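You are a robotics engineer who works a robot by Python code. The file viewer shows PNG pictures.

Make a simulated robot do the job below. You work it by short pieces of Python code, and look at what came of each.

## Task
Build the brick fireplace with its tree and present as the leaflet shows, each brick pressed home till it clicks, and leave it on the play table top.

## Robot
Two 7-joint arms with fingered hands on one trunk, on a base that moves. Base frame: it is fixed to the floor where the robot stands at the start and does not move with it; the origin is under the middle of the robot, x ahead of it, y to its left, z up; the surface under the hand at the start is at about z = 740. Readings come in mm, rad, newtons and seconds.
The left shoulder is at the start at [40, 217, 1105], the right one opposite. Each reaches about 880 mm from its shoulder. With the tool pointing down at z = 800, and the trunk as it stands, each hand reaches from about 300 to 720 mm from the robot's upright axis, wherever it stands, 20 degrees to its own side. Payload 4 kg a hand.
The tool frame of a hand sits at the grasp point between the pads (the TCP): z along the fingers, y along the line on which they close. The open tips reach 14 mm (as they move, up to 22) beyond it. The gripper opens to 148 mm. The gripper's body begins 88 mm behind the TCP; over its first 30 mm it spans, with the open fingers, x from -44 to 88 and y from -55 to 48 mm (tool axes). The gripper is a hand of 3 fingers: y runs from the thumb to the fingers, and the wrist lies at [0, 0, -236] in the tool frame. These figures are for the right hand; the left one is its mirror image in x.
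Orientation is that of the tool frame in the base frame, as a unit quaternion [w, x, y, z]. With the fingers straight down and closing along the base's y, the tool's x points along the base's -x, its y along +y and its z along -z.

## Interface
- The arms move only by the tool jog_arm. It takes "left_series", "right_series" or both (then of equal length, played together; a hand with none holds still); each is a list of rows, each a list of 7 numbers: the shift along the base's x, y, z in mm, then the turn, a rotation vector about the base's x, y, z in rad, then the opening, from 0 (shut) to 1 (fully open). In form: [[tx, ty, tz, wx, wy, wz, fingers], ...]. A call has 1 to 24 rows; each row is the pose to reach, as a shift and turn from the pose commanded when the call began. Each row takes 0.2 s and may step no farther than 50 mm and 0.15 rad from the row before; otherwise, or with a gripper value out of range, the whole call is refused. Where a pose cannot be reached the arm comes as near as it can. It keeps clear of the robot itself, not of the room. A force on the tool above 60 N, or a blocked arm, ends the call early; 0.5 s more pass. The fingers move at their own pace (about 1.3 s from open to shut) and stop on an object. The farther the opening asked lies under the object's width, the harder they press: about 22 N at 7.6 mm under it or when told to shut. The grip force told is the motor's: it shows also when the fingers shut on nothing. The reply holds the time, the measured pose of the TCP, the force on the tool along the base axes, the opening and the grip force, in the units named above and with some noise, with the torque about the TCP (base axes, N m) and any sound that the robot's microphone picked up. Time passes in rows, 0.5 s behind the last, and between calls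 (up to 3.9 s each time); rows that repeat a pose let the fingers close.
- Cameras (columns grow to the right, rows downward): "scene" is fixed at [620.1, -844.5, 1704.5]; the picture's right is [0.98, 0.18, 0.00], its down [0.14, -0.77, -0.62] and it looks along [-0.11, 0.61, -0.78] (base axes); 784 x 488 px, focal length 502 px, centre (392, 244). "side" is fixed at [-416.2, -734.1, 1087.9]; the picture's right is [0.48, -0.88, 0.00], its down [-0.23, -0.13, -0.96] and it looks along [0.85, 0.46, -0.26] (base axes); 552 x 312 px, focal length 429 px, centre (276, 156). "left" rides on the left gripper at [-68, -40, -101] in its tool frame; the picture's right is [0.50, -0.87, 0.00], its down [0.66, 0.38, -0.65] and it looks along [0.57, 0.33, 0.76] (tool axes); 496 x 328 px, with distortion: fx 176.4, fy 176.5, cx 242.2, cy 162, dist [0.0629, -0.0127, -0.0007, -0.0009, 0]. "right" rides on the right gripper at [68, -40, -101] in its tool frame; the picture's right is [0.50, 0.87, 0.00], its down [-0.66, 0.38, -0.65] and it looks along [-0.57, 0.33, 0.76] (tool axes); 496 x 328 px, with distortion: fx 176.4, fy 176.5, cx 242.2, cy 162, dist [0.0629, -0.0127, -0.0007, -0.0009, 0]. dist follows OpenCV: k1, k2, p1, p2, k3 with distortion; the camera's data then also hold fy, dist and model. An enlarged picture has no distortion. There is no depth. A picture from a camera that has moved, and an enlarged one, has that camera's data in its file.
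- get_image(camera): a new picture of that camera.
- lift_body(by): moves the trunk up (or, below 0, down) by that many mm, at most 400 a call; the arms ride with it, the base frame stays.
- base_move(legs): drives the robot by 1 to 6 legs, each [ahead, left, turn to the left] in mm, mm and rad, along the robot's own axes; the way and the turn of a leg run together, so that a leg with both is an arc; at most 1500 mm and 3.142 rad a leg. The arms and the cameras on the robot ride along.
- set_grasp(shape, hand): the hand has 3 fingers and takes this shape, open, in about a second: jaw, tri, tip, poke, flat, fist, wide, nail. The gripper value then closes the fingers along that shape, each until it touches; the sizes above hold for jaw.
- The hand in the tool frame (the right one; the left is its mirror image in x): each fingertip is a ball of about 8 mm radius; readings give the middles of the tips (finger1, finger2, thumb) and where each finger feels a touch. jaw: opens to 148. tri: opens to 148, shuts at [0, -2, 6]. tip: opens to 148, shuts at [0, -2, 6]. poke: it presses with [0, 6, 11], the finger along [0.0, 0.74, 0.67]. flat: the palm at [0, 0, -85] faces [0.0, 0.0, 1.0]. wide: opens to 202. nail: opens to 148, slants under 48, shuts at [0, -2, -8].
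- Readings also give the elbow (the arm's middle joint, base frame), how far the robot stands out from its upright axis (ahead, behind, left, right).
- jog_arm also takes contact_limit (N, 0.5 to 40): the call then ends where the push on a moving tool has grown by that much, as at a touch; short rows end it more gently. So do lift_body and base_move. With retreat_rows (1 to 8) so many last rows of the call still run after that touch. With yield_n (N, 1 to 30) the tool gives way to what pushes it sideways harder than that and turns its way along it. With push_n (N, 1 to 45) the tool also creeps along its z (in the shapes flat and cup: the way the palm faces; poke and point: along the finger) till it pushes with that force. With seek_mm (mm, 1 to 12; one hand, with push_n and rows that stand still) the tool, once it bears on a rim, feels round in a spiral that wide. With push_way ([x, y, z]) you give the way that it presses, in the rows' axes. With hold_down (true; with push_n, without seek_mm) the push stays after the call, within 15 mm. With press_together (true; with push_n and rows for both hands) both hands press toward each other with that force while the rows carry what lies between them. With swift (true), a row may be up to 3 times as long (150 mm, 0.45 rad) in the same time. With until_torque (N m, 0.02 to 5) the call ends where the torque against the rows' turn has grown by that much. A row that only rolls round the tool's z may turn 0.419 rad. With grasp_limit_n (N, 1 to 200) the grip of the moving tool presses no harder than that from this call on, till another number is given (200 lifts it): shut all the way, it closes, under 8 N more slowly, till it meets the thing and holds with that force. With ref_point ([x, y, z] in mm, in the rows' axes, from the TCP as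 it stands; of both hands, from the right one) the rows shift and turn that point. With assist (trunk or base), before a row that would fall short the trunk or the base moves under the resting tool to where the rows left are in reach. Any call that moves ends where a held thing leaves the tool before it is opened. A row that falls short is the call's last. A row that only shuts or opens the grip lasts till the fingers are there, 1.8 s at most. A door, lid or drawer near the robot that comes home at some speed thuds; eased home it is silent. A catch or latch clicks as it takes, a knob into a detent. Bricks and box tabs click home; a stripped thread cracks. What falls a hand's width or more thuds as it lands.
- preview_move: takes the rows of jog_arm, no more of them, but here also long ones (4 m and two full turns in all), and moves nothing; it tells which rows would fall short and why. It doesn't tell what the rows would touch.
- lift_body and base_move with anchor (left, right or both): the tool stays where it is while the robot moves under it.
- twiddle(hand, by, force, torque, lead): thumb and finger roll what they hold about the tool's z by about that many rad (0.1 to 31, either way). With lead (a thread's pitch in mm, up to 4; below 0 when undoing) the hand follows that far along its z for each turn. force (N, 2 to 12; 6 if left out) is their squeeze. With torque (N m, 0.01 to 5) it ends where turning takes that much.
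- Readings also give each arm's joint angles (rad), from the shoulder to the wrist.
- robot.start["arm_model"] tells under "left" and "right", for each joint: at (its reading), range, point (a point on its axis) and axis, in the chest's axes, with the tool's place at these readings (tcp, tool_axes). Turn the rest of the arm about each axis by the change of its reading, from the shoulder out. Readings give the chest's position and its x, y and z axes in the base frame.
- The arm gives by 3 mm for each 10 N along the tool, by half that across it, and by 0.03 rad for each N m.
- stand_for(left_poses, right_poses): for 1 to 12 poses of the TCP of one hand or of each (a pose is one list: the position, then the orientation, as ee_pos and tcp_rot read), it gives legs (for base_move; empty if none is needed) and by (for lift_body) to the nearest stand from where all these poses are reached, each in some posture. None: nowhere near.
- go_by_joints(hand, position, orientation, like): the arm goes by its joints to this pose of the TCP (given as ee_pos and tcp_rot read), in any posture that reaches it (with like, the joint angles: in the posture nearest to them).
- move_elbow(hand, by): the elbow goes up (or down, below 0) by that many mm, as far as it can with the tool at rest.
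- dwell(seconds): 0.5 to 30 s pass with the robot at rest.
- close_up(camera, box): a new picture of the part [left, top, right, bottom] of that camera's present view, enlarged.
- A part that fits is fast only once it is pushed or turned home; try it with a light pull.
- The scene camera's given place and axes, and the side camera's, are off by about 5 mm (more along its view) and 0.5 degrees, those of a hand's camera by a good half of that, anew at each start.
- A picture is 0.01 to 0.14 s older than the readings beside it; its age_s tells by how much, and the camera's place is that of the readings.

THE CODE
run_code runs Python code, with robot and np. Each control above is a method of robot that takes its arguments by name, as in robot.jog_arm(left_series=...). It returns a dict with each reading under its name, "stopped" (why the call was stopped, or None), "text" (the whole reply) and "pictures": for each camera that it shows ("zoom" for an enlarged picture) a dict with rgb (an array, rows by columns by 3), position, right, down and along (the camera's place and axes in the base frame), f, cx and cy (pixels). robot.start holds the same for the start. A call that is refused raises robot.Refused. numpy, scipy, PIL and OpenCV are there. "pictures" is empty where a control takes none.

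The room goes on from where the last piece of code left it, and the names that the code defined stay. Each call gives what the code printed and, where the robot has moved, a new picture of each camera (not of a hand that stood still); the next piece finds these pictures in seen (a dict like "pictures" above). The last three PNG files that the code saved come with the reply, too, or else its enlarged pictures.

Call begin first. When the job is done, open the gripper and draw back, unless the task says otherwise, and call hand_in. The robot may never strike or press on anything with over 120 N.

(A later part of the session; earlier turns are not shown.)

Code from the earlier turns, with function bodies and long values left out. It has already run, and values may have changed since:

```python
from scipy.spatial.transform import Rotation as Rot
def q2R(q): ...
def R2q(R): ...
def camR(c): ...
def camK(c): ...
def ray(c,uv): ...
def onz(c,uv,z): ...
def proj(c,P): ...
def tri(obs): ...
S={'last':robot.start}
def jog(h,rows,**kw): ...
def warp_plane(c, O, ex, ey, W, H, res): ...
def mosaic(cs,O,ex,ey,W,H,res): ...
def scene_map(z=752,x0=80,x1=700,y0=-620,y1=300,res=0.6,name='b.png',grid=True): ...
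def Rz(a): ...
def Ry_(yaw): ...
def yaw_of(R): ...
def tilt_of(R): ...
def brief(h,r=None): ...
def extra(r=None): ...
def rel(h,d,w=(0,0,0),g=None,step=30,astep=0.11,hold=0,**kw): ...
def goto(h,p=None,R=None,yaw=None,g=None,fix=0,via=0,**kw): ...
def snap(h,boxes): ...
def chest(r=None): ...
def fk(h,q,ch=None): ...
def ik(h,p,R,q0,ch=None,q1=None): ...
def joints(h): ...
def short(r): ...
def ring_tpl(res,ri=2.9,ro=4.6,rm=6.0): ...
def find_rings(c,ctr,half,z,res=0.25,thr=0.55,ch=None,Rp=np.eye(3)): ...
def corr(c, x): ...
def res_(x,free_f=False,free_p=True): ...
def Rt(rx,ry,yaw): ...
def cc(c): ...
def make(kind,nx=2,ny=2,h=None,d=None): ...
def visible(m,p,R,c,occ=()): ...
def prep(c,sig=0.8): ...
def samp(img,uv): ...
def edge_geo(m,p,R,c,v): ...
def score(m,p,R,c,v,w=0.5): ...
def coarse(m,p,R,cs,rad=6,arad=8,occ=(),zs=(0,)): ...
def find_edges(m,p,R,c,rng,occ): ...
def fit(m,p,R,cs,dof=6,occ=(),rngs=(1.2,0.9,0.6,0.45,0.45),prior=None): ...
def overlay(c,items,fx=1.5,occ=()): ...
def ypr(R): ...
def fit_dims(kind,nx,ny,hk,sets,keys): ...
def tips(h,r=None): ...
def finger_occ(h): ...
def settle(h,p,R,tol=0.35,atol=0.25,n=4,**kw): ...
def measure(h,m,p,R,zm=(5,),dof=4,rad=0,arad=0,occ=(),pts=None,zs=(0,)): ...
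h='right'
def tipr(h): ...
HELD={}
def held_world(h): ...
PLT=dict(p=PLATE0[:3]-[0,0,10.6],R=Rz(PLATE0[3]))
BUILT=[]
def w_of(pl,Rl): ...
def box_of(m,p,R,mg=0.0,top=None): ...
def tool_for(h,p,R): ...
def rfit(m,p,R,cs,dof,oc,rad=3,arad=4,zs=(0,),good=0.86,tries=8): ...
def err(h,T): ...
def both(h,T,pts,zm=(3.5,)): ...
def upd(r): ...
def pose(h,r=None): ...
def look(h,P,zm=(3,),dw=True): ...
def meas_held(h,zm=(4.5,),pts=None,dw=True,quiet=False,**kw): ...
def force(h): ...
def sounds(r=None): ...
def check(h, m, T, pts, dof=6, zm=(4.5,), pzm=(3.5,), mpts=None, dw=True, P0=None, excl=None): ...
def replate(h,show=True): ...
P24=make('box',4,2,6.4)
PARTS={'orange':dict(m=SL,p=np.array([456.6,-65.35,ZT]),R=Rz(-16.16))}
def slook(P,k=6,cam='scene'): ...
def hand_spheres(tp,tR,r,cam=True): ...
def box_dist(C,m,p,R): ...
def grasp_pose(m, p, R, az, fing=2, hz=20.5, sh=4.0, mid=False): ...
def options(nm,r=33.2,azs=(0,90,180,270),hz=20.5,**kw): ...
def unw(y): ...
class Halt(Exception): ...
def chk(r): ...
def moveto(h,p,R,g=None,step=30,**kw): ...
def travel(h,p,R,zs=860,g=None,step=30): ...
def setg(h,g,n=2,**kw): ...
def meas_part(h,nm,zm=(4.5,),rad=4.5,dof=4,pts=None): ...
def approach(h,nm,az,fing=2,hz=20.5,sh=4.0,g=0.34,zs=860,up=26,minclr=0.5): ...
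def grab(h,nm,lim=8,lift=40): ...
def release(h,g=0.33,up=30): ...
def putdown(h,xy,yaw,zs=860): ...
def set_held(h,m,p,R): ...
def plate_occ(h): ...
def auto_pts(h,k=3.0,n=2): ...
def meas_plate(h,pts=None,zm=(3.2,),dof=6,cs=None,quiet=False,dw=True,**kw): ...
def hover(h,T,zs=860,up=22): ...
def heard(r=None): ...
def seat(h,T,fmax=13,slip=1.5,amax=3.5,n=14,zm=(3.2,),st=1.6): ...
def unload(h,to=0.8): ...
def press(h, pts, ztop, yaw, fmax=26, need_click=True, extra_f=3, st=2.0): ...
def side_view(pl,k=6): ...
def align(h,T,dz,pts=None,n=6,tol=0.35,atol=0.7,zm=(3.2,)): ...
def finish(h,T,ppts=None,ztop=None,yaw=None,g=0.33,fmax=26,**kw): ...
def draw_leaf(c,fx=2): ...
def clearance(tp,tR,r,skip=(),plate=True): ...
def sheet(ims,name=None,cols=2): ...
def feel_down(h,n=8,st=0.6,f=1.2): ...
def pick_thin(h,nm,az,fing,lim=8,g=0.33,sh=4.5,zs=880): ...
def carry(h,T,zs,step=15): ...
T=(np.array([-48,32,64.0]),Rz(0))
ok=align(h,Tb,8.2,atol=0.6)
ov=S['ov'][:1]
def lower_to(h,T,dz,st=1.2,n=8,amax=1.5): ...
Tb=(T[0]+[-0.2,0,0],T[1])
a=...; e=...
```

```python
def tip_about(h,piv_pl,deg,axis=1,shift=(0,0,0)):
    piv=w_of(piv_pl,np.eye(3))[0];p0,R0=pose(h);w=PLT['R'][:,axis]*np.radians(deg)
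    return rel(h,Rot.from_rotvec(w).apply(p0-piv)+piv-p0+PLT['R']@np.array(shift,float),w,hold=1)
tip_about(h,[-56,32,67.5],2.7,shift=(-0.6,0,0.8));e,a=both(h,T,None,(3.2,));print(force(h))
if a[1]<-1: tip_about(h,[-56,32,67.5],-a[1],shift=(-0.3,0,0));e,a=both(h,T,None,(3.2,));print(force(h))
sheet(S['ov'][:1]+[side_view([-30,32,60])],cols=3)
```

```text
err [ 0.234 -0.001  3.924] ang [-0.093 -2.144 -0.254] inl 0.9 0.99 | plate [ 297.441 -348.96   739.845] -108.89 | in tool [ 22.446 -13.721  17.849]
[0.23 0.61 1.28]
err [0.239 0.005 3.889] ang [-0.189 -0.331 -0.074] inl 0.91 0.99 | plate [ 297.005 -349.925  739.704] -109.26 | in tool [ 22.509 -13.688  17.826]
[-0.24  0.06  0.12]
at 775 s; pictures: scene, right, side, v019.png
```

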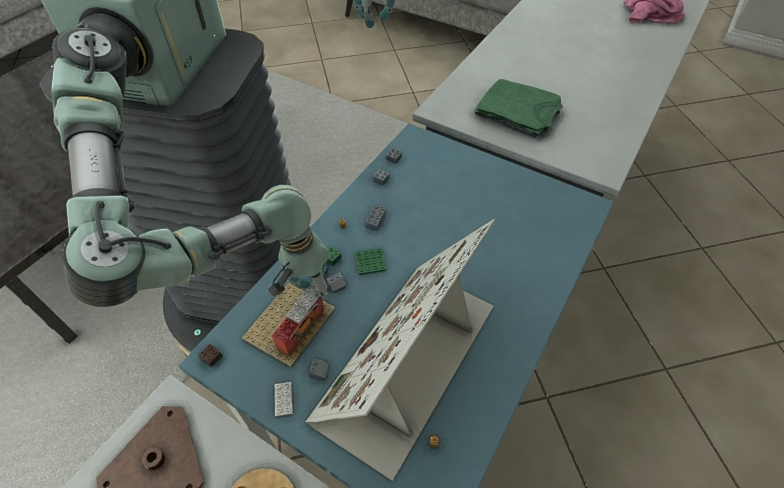

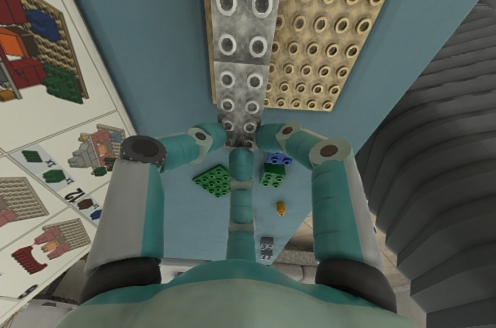

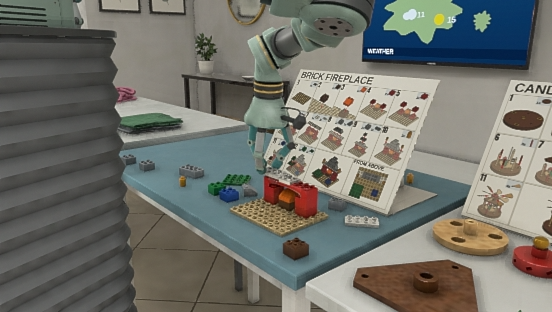

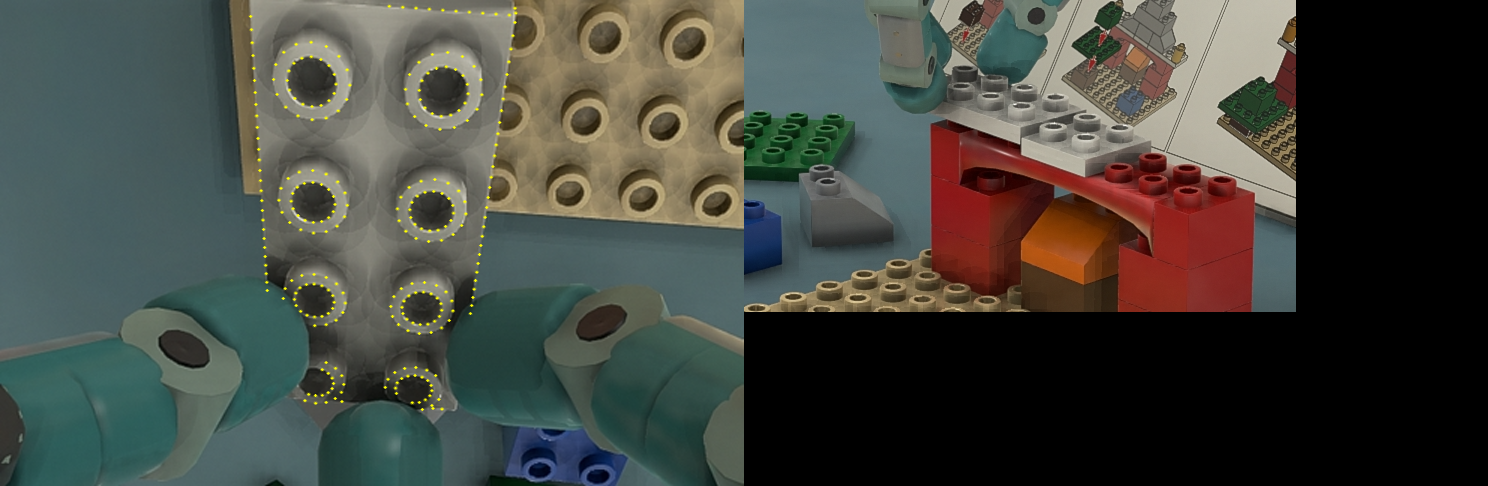

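```python
release(h,0.3,30);e,a=check(h,P24,T,None);ov=S['ov'][:1]
if e[2]<4.3 and np.hypot(e[0],e[1])<0.7 and np.abs(a).max()<1.5:
    n=press(h,[(-40,32)],64+10.6,41,fmax=34);e,a=check(h,P24,T,None)
sheet(ov+S['ov'][:1]+[side_view([-30,32,60])],cols=3)
```

```text
released 44.5 [-0.05  0.08 -0.06] None
placed err [0.378 0.084 3.817] ang [-0.401 -0.171 -0.008] inl 0.97 0.99 | plate [ 297.105 -349.245  740.732] -109.37
press (-40, 32) [np.float64(7.8), np.float64(10.6), np.float64(14.9), np.float64(15.8), np.float64(16.5), 'click', np.float64(20.0)] lat [-3.  -2.5] z 1.1 w 0.0
placed err [0.71  0.182 0.728] ang [ 0.07  -0.272 -0.05 ] inl 0.95 0.97 | plate [ 296.936 -350.081  739.27 ] -109.48
at 794 s; pictures: scene, right, side, v020.png
```

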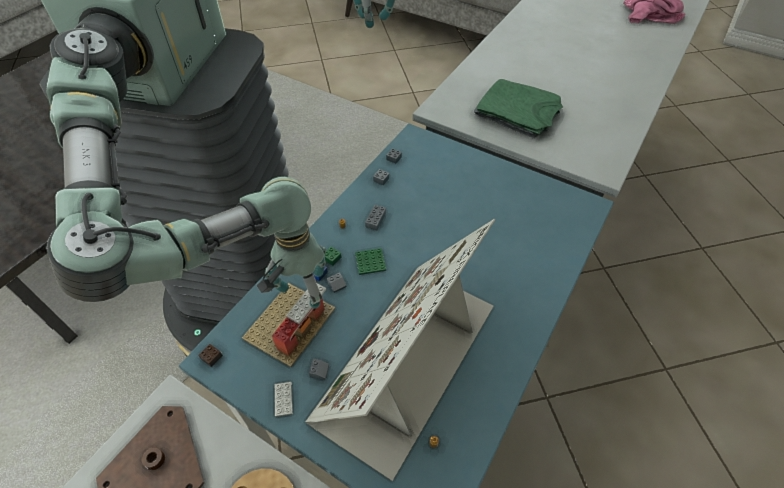

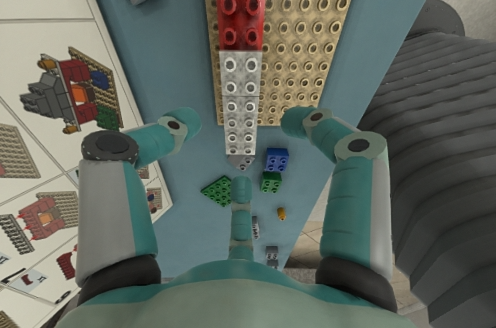

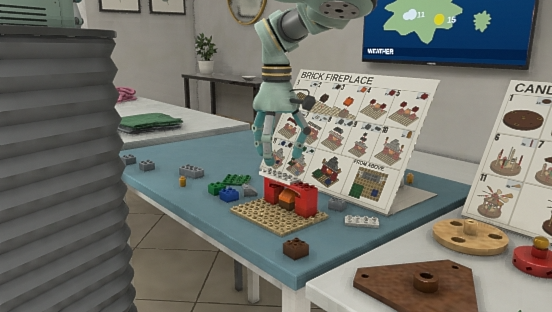

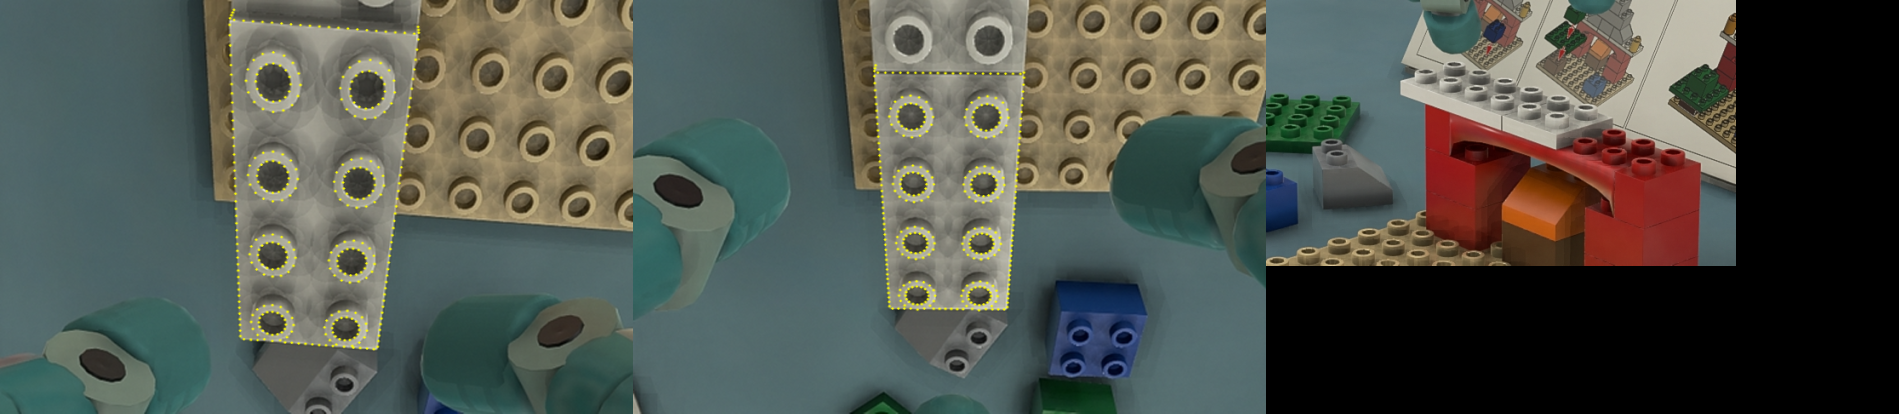

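```python
BUILT.append((P24,T[0],T[1],'white24a'))
for f in (2,1,0): options('white24b',azs=(0,180),hz=16.5,sh=4.5,fing=f)
pick_thin(h,'white24b',0,0,zs=880)
```

```text
white24b az 0 yaw -101 [(27.4, 'slope_b'), (29.2, 'leaflet')]
white24b az 180 yaw 79 [(3.3, 'arch'), (5.9, 'red2')]
white24b az 0 yaw 139 [(4.4, 'leaflet'), (27.4, 'slope_b')]
white24b az 180 yaw -41 [(3.3, 'arch'), (5.9, 'red2')]
white24b az 0 yaw 19 [(27.4, 'slope_b'), (29.2, 'leaflet')]
white24b az 180 yaw -161 [(3.3, 'arch'), (5.9, 'red2')]
white24b [ 336.267 -512.654  741.153] [-70.558   0.      0.   ] moved [-0.744 -0.209  1.353] {'inl': 0.94, 'mad': 0.052, 'n': 361}
clearance [(28.9, 'slope_b'), (30.3, 'leaflet')] yaw 19
white24b [ 336.395 -511.424  740.33 ] [-70.562   0.      0.   ] moved [ 0.128  1.231 -0.823] {'inl': 0.96, 'mad': 0.051, 'n': 403}
white24b [ 337.139 -511.749  740.016] [-70.636   0.      0.   ] moved [ 0.744 -0.325 -0.314] {'inl': 0.97, 'mad': 0.052, 'n': 408}
at grasp, off by [-0.265 -0.179 -0.124] F [ 0.06 -0.19  0.22]
  on table F [ 0.38 -0.3   2.29] [[26.4, 16.8, 14.5], None, None]
white24b [ 337.439 -512.054  740.583] [-70.579   0.      0.   ] moved [ 0.301 -0.305  0.567] {'inl': 0.98, 'mad': 0.05, 'n': 414}
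right p=[ 344.4 -531.9  755.7] yaw=19.45 tilt=0.26 F=[-0.6, 0.5, 3.0] T=[0.04, 0.0, 0.0] w=26.7 gf=5.2 stop=None | right_touch: [[14.9, 10.1, 9.7], [-15.9, 11.1, 9.7], [-0.7, -10.2, 8.5]]
  tips r [21.422 23.4   13.7  ] az [ 26.326 151.683 -89.582] z [4.9 4.9 4.2]
held in tool [-0.82  21.882 16.653] moved [-0.98   0.814  0.643] turned [-0.122 -0.095  0.581] world [ 336.942 -510.424  740.06 ] [-71.141  -0.185  -0.157] {'inl': 0.98, 'mad': 0.042, 'n': 280}
STOPPED stopped in row 5 (right hand): the held thing left the tool; the commanded pose is now the measured one
right p=[ 343.1 -530.1  760.8] yaw=19.45 tilt=0.26 F=[-0.2, -0.4, -0.8] T=[0.0, -0.02, 0.01] w=22.6 gf=7.9 stop=stopped in row 5 (right hand): the held thing left the tool; the commanded pose is now the measured one | right_touch: [[16.1, 10.3, 13.8], [-16.5, 12.0, 14.6], [-0.4, -10.2, 11.4]]
held in tool [-0.437 20.204 18.405] moved [ 0.383 -1.678  1.752] turned [-0.361 -0.016 -0.793] world [ 337.778 -510.963  742.831] [-70.453   0.028  -0.431] {'inl': 0.93, 'mad': 0.054, 'n': 254}
held in tool [-0.493 20.272 18.491] moved [-0.056  0.068  0.086] turned [-0.081 -0.015 -0.043] world [ 337.925 -510.889  742.746] [-70.416   0.037  -0.511] {'inl': 0.93, 'mad': 0.054, 'n': 254}
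held in tool [-0.497 20.276 18.495] moved [-0.004  0.004  0.004] turned [-0.007 -0.004 -0.004] world [ 337.827 -510.884  742.741] [-70.412   0.036  -0.519] {'inl': 0.93, 'mad': 0.052, 'n': 253}
  tips r [21.049 22.54  11.1  ] az [ 23.52  153.662 -90.   ] z [5.1 4.4 2.7]
right p=[ 343.1 -530.   760.6] yaw=19.45 tilt=0.26 F=[0.4, 0.2, 0.7] T=[0.0, -0.01, 0.0] w=24.7 gf=7.8 stop=None | right_touch: [[16.7, 11.0, 13.8], [-16.2, 11.2, 13.5], [-0.3, -11.7, 10.6]]
at 818 s; pictures: scene, right, side, v021.png
```

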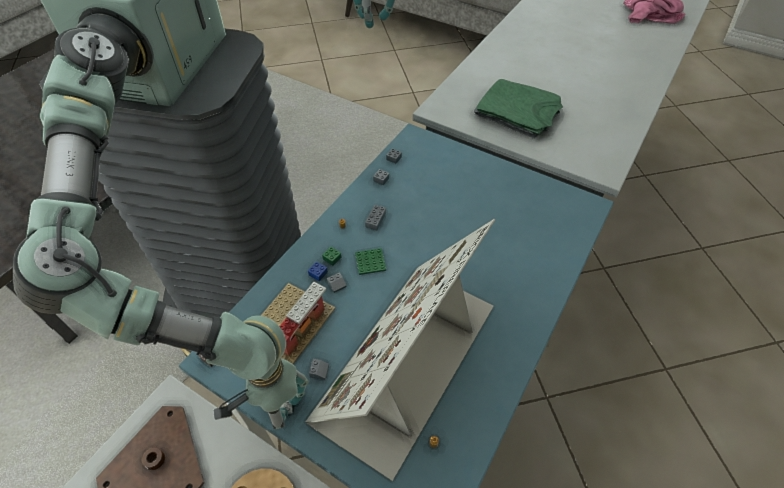

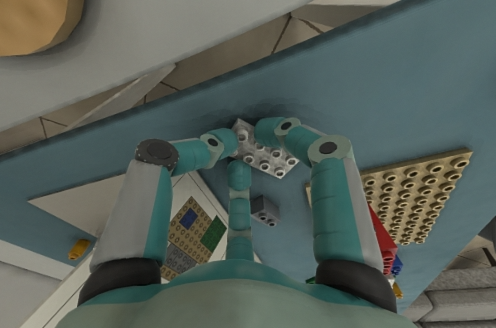

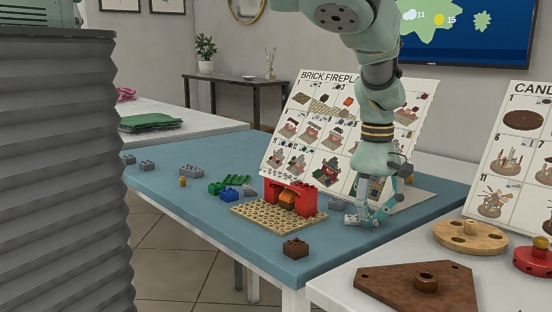

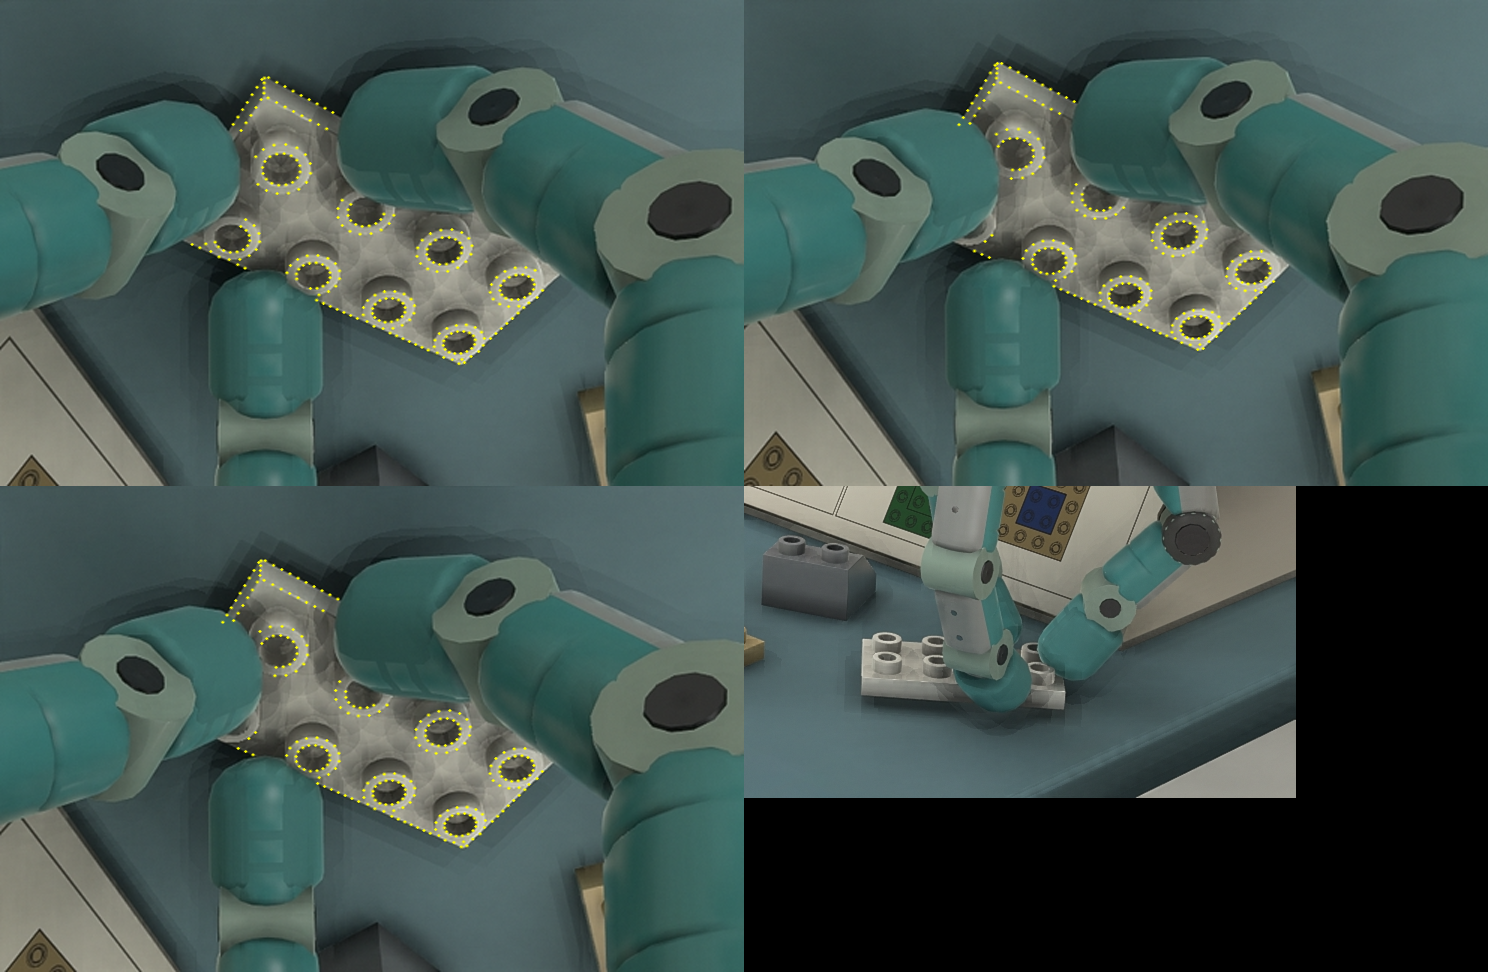

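```python
r=rel(h,[0,0,8],step=2);brief(h);meas_held(h,rad=4,zs=(0,-4,-8));upd(robot.dwell(seconds=2));meas_held(h)
T=(np.array([48,32,64.0]),Rz(0));Tb=(T[0]+[0.9,0,0],T[1])
if HELD[h]['p'][2]<20.5:
    carry(h,T,858)
    ok=align(h,Tb,8.5,atol=0.6);print(ok);ov=S['ov'][:1]
    if ok: e,a=lower_to(h,Tb,5.0)
sheet(S['ov'][:2]+[side_view([30,32,60])],cols=3)
```

```text
right p=[ 344.8 -529.8  767.8] yaw=19.45 tilt=0.26 F=[0.1, -0.7, 0.0] T=[-0.04, 0.02, -0.03] w=24.7 gf=8.3 stop=None | right_touch: [[16.3, 10.6, 14.4], [-16.1, 12.2, 12.4], [0.1, -11.0, 11.5]]
held in tool [-0.45  20.229 18.425] moved [ 0.047 -0.048 -0.07 ] turned [ 0.078 -0.001  0.02 ] world [ 337.081 -512.291  750.216] [-70.439  -0.073  -0.474] {'inl': 0.94, 'mad': 0.05, 'n': 252}
held in tool [-0.455 20.235 18.436] moved [-0.005  0.006  0.011] turned [-0.016 -0.005 -0.006] world [ 337.042 -512.176  750.094] [-70.427  -0.057  -0.492] {'inl': 0.94, 'mad': 0.052, 'n': 253}
yaw -20 [(6.8, 'arch'), (21.4, 'red2')]
  q [1.112, 1.386, -1.482, 1.995, -2.257, 1.513, 2.114] elbow [58.4, -556.1, 1186.2] chest [-49.0, 14.0, 1225.8]
err [-1.235 -1.242 35.156] ang [-0.228 -0.17   0.18 ] inl 0.98 0.97 | plate [ 296.991 -349.711  740.4  ] -109.49 | in tool [-0.489 20.351 18.652]
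err [-0.487 -0.323  8.092] ang [-0.251 -0.254  0.186] inl 0.95 0.99 | plate [ 296.596 -349.054  739.781] -109.4 | in tool [-0.475 20.302 18.618]
err [-0.5   -0.259  8.176] ang [-0.281 -0.263  0.18 ] inl 0.96 0.99 | plate [ 296.545 -349.033  739.808] -109.4 | in tool [-0.471 20.304 18.618]
err [ 0.321 -0.402  7.798] ang [-0.249 -0.262  0.18 ] inl 0.95 0.99 | plate [ 296.041 -350.013  740.923] -109.5 | in tool [-0.488 20.317 18.641]
err [-0.294 -0.113  8.455] ang [-0.266 -0.269  0.189] inl 0.96 0.98 | plate [ 297.239 -348.132  740.124] -109.44 | in tool [-0.478 20.313 18.63 ]
True
err [-0.194 -0.056  6.908] ang [-0.266 -0.292  0.184] inl 0.97 0.98 | plate [ 297.787 -349.954  739.289] -109.43 | in tool [-0.484 20.309 18.631]
err [ 0.707 -0.222  6.513] ang [-0.266 -0.312  0.152] inl 0.96 0.98 | plate [ 296.885 -349.275  740.179] -109.45 | in tool [-0.47  20.292 18.607]
err [-0.319  0.283  5.06 ] ang [-0.26  -0.307  0.165] inl 0.96 0.99 | plate [ 296.47  -349.727  741.623] -109.42 | in tool [-0.489 20.307 18.631]
at 837 s; pictures: scene, right, side, v022.png
```

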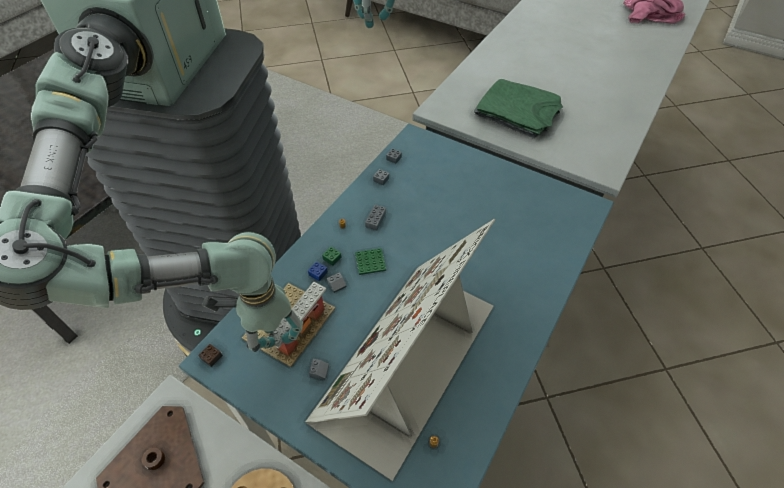

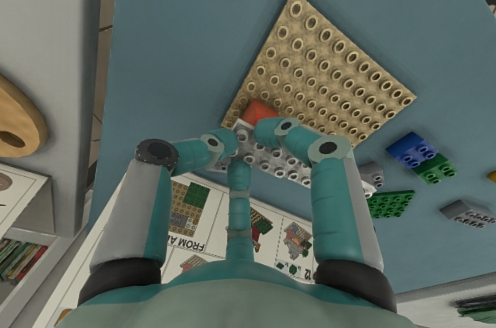

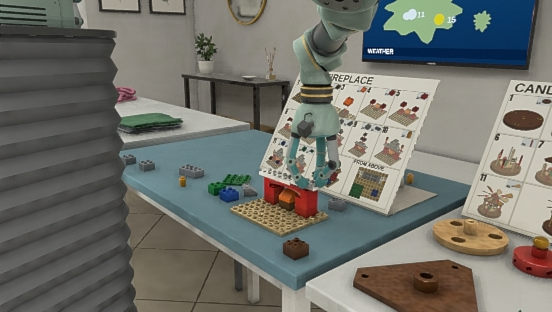

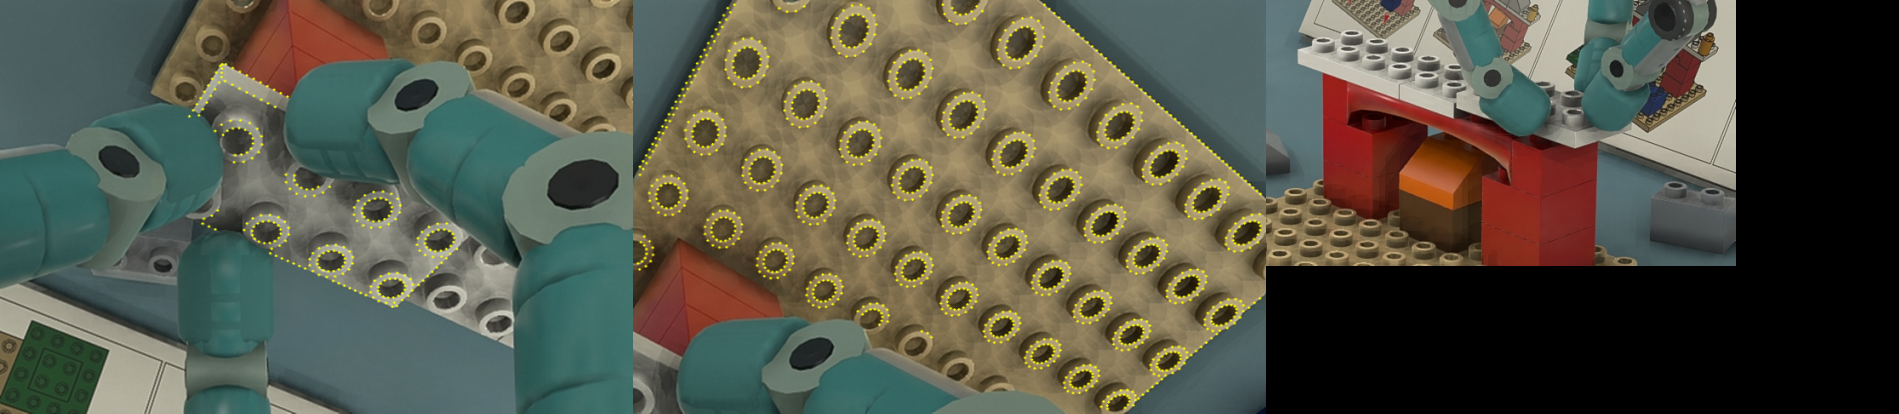

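```python
Tb=(T[0]+[0.35,0,0],T[1])
e,a=lower_to(h,Tb,3.2,st=0.8,n=6,amax=1.0);print(force(h))
if e[2]<3.9 and np.hypot(e[0],e[1])<0.7 and np.abs(a).max()<2:
    unload(h);release(h,0.3,30);e,a=check(h,P24,T,None);ov=S['ov'][:1]
    if e[2]<4.3 and np.hypot(e[0],e[1])<0.8 and np.abs(a).max()<1.5:
        n=press(h,[(40,32)],64+10.6,-19,fmax=34);e,a=check(h,P24,T,None)
sheet(S['ov'][:1]+[side_view([10,32,60])],cols=3)
```

```text
err [0.141 0.279 5.087] ang [-0.249 -0.29   0.175] inl 0.96 0.99 | plate [ 296.428 -349.784  741.609] -109.42 | in tool [-0.486 20.308 18.628]
err [-0.328 -0.127  4.904] ang [-0.339  5.954  0.538] inl 0.93 0.98 | plate [ 297.617 -350.275  739.563] -109.65 | in tool [-0.403 19.566 17.473]
touch [0.65 0.37 0.  ]
[0.65 0.37 0.  ]
at 839 s; pictures: scene, side, v023.png
```

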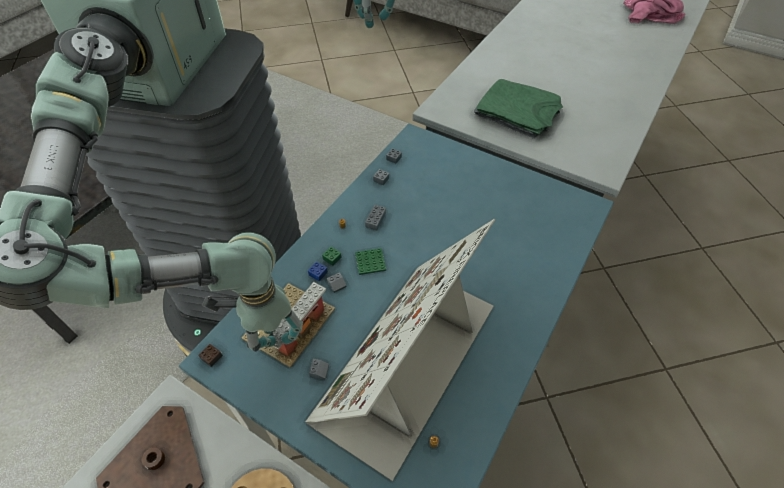

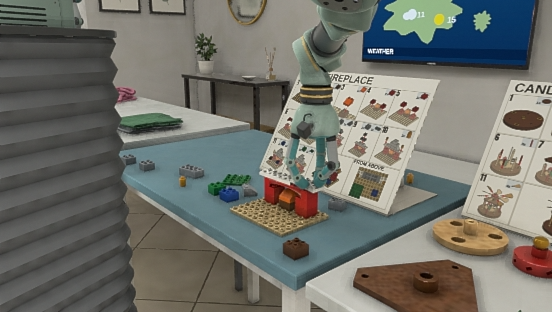

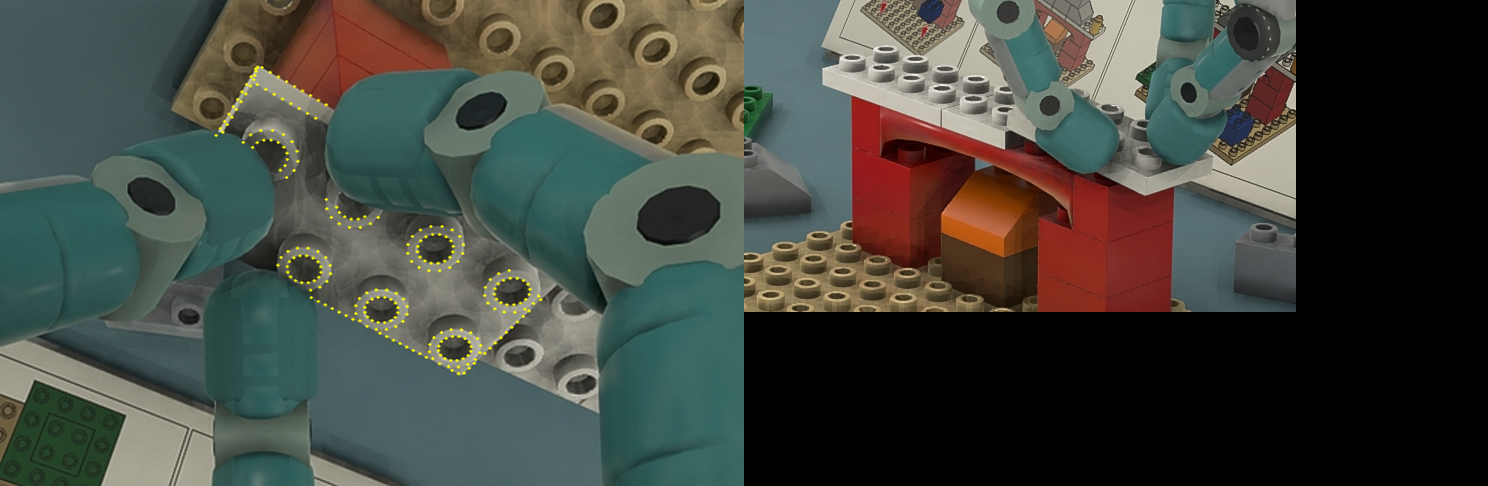

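```python
rel(h,[0,0,4],step=2,hold=1)
Tb=(T[0]+[0.9,0,0],T[1])
ok=align(h,Tb,8.2,atol=0.6);print(ok)
if ok: e,a=lower_to(h,Tb,5.6,st=1.0,amax=1.0)
sheet(S['ov'][:1]+[side_view([30,32,60])],cols=3)
```

```text
err [-0.757 -0.013  9.152] ang [-0.218  5.758  1.034] inl 0.94 0.98 | plate [ 297.315 -350.139  739.552] -109.63 | in tool [-0.179 19.391 17.422]
err [0.397 0.55  8.111] ang [ 0.319 -0.383 -0.131] inl 0.94 0.97 | plate [ 297.036 -350.294  740.436] -109.69 | in tool [-0.099 19.349 17.452]
err [0.626 0.454 8.128] ang [ 0.413 -0.441 -0.181] inl 0.94 0.97 | plate [ 297.116 -350.228  740.432] -109.69 | in tool [-0.117 19.347 17.429]
err [-0.315 -0.037  7.561] ang [ 0.02   0.078 -0.182] inl 0.95 0.96 | plate [ 297.161 -350.831  738.293] -109.66 | in tool [-0.081 19.346 17.447]
True
err [-0.233  0.094  6.744] ang [ 0.052  0.036 -0.184] inl 0.95 0.97 | plate [ 296.106 -350.399  740.33 ] -109.67 | in tool [-0.11  19.354 17.444]
err [ 0.504 -0.045  6.296] ang [ 0.102  0.045 -0.169] inl 0.95 0.95 | plate [ 297.187 -349.808  741.208] -109.73 | in tool [-0.113 19.354 17.443]
err [-0.194 -0.536  4.69 ] ang [ 0.101  0.047 -0.144] inl 0.95 0.96 | plate [ 297.231 -350.488  740.273] -109.67 | in tool [-0.123 19.362 17.461]
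at 847 s; pictures: scene, right, side, v024.png
```

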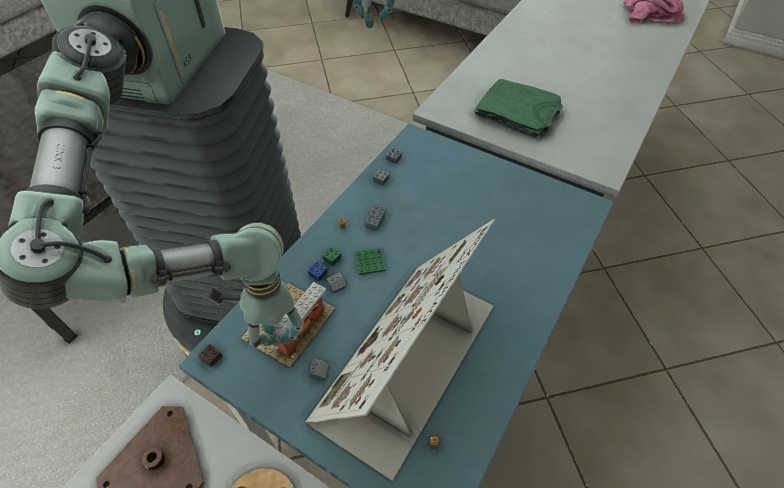

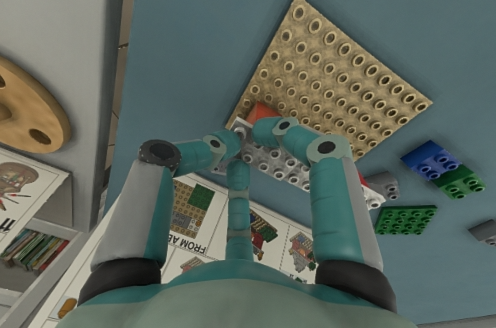

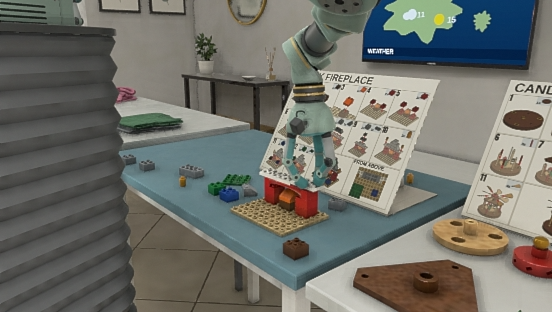

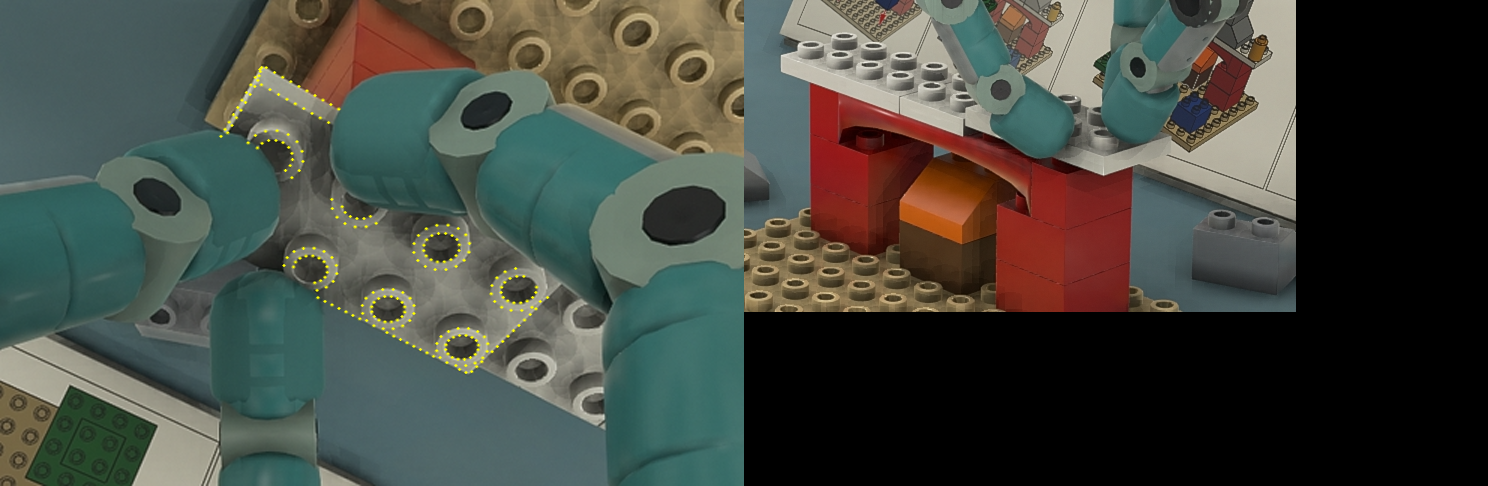

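```python
Tb=(T[0]+[0.3,0,0],T[1]);e,a=err(h,Tb)
for i in range(5):
    if np.hypot(e[0],e[1])<0.35 and e[2]<4.9: break
    rel(h,-PLT['R']@np.r_[e[:2],0]*0.6+[0,0,-0.5*(e[2]-4.4)],hold=1);e,a=both(h,Tb,None,(3.2,))
    if np.abs(a).max()>1.2: break
if e[2]<4.9 and np.hypot(e[0],e[1])<0.6 and np.abs(a).max()<2:
    release(h,0.3,30);e,a=check(h,P24,T,None)
sheet(S['ov'][:1]+[side_view([10,32,60])],cols=3)
```

```text
err [ 0.462 -0.433  4.703] ang [ 0.123  0.02  -0.174] inl 0.95 0.95 | plate [ 297.209 -350.552  740.363] -109.67 | in tool [-0.12  19.354 17.446]
err [ 0.419 -0.462  4.667] ang [ 0.052  0.065 -0.142] inl 0.95 0.95 | plate [ 297.205 -350.596  740.376] -109.68 | in tool [-0.107 19.355 17.463]
err [-0.32  -0.024  4.16 ] ang [ 0.065  0.416 -0.04 ] inl 0.95 0.97 | plate [ 295.787 -351.593  740.174] -109.65 | in tool [-0.009 19.335 17.391]
released 45.0 [-0.2   0.02 -0.37] None
placed err [-0.01  -0.066  3.994] ang [0.501 0.279 0.043] inl 0.89 0.96 | plate [ 297.46  -348.991  740.193] -109.38
at 853 s; pictures: scene, right, side, v025.png
```

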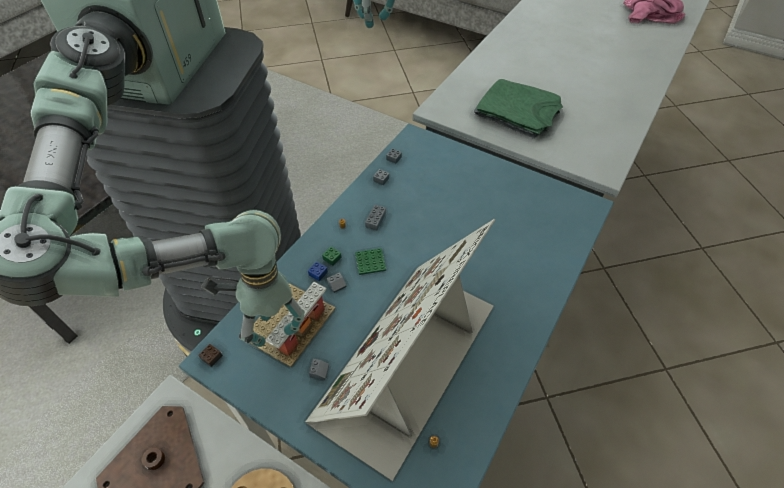

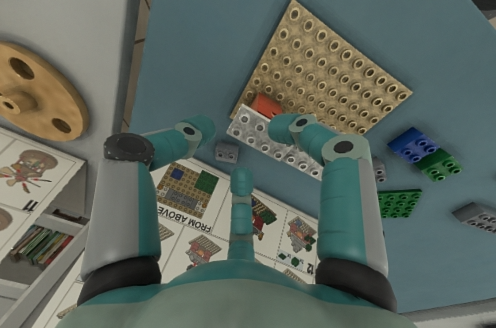

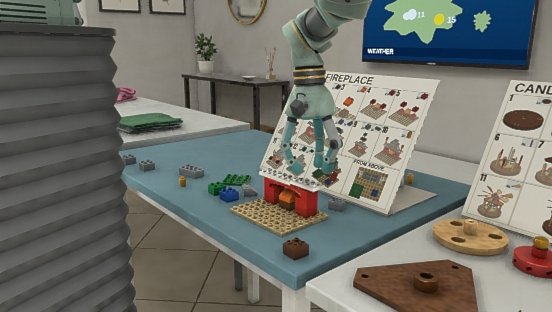

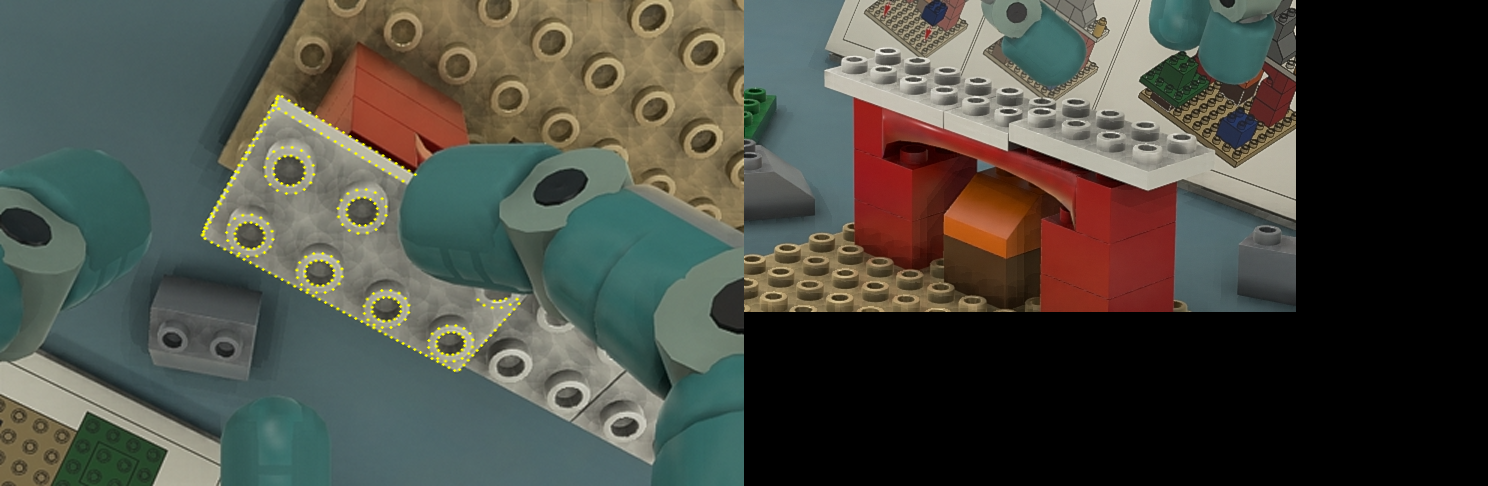

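```python
n=press(h,[(39,32)],64+10.6,41,fmax=34);e,a=check(h,P24,T,None)
sheet(S['ov'][:1]+[side_view([10,32,60])],cols=3)
for P in [[403.6,120,760],[421.7,209.6,760]]:
    for yw in (40,-20):
        c,C=chest();qq,e_=ik('right',np.array(P,float),Ry_(yw),np.array([1.2,0,-1.6,1.0,-2.2,1.4,1.2]));print(P,yw,qq,round(e_,3))
```

```text
press (39, 32) [np.float64(5.2), np.float64(9.1), np.float64(12.3), np.float64(14.8), np.float64(15.7), np.float64(19.4), 'click', np.float64(24.2)] lat [-3.5 -2.6] z 0.2 w 0.0
placed err [ 0.059  0.052 -0.123] ang [-0.08  -0.134  0.074] inl 0.94 0.96 | plate [ 297.816 -350.069  739.571] -109.39
[403.6, 120, 760] 40 [ 1.158 -0.093 -1.695  1.145 -2.39   1.578  1.712] 0.0
[403.6, 120, 760] -20 [ 1.045 -0.091 -1.493  1.144 -2.644  1.753  2.622] 0.0
[421.7, 209.6, 760] 40 [ 1.102 -0.401 -1.574  0.637 -2.434  1.53   1.514] 0.035
[421.7, 209.6, 760] -20 [ 1.101 -0.401 -1.57   0.637 -2.439  1.531  2.56 ] 0.035
at 871 s; pictures: scene, right, side, v026.png
```

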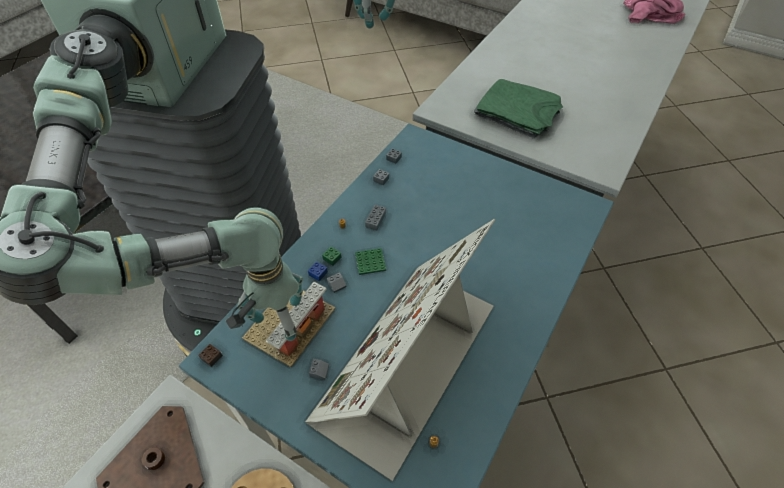

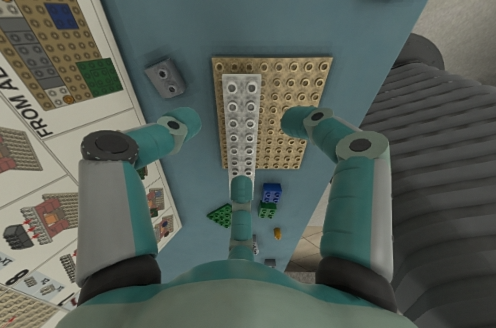

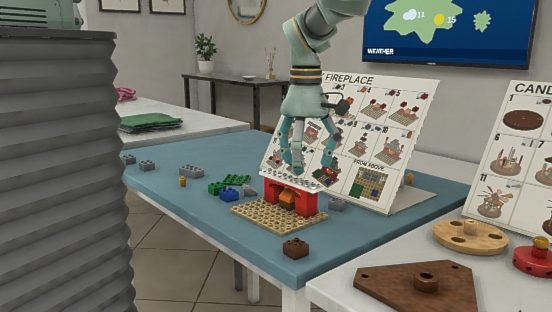

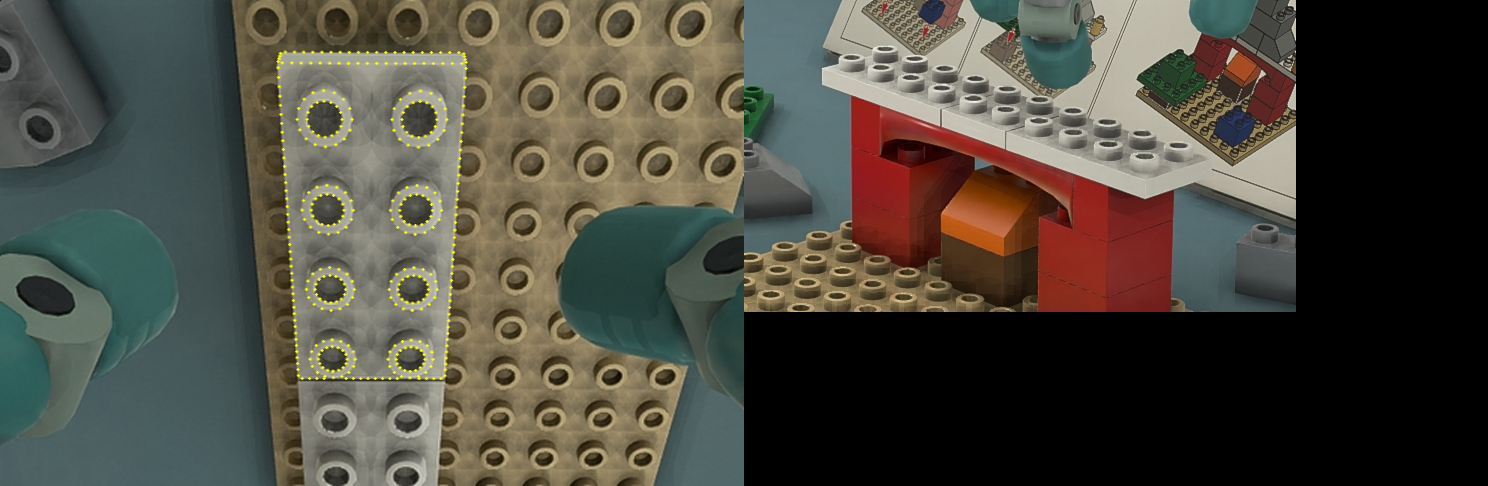

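```python
BUILT.append((P24,T[0],T[1],'white24b'))
travel(h,[370,-420,880],Ry_(19),880,g=0.6);meas_part(h,'slope_b',zm=(6,));ov=S['ov']
for n in ['slope_b']:
    for sh in (4.5,0):
        for f in (2,1,0): print('sh',sh,'f',f);options(n,hz=17.3,sh=sh,fing=f,r=32)
options('slope_a',hz=17.3,sh=4.5,r=32)
sheet(ov)
```

```text
slope_b [ 390.271 -442.418  739.438] [90.963  0.     0.   ] moved [ 0.128 -0.257 -0.362] {'inl': 0.8, 'mad': 0.091, 'n': 230}
sh 4.5 f 2
slope_b az 0 yaw 61 [(-3.5, 'leaflet'), (20.2, 'plate')]
slope_b az 90 yaw 151 [(3.5, 'leaflet'), (4.0, 'white24b')]
slope_b az 180 yaw -119 [(3.2, 'arch'), (5.9, 'red2')]
slope_b az 270 yaw -29 [(-5.9, 'leaflet'), (18.4, 'arch')]
sh 4.5 f 1
slope_b az 0 yaw -59 [(-3.5, 'leaflet'), (20.2, 'plate')]
slope_b az 90 yaw 31 [(4.0, 'white24b'), (6.8, 'leaflet')]
slope_b az 180 yaw 121 [(-6.8, 'leaflet'), (3.2, 'arch')]
slope_b az 270 yaw -149 [(-5.9, 'leaflet'), (18.4, 'arch')]
sh 4.5 f 0
slope_b az 0 yaw -179 [(-3.5, 'leaflet'), (20.2, 'plate')]
slope_b az 90 yaw -89 [(4.0, 'white24b'), (6.8, 'leaflet')]
slope_b az 180 yaw 1 [(3.2, 'arch'), (5.9, 'red2')]
slope_b az 270 yaw 91 [(-5.9, 'leaflet'), (18.4, 'arch')]
sh 0 f 2
slope_b az 0 yaw 61 [(-5.0, 'leaflet'), (22.3, 'plate')]
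slope_b az 90 yaw 151 [(-0.1, 'leaflet'), (7.4, 'white24b')]
slope_b az 180 yaw -119 [(1.6, 'arch'), (4.6, 'red2')]
slope_b az 270 yaw -29 [(-2.3, 'leaflet'), (14.2, 'arch')]
sh 0 f 1
slope_b az 0 yaw -59 [(-5.0, 'leaflet'), (22.3, 'plate')]
slope_b az 90 yaw 31 [(3.1, 'leaflet'), (7.4, 'white24b')]
slope_b az 180 yaw 121 [(-5.3, 'leaflet'), (1.6, 'arch')]
slope_b az 270 yaw -149 [(-2.3, 'leaflet'), (14.2, 'arch')]
sh 0 f 0
slope_b az 0 yaw -179 [(-5.0, 'leaflet'), (22.3, 'plate')]
slope_b az 90 yaw -89 [(3.1, 'leaflet'), (7.4, 'white24b')]
slope_b az 180 yaw 1 [(1.6, 'arch'), (4.7, 'red2')]
slope_b az 270 yaw 91 [(-2.3, 'leaflet'), (14.2, 'arch')]
slope_a az 0 yaw 11 [(-6.9, 'blue'), (5.8, 'green44')]
slope_a az 90 yaw 101 [(-6.6, 'blue'), (-4.1, 'white24a')]
slope_a az 180 yaw -169 [(3.2, 'green22'), (3.8, 'white24a')]
slope_a az 270 yaw -79 [(4.9, 'blue'), (17.2, 'green44')]
at 873 s; pictures: scene, right, side, v027.png
```

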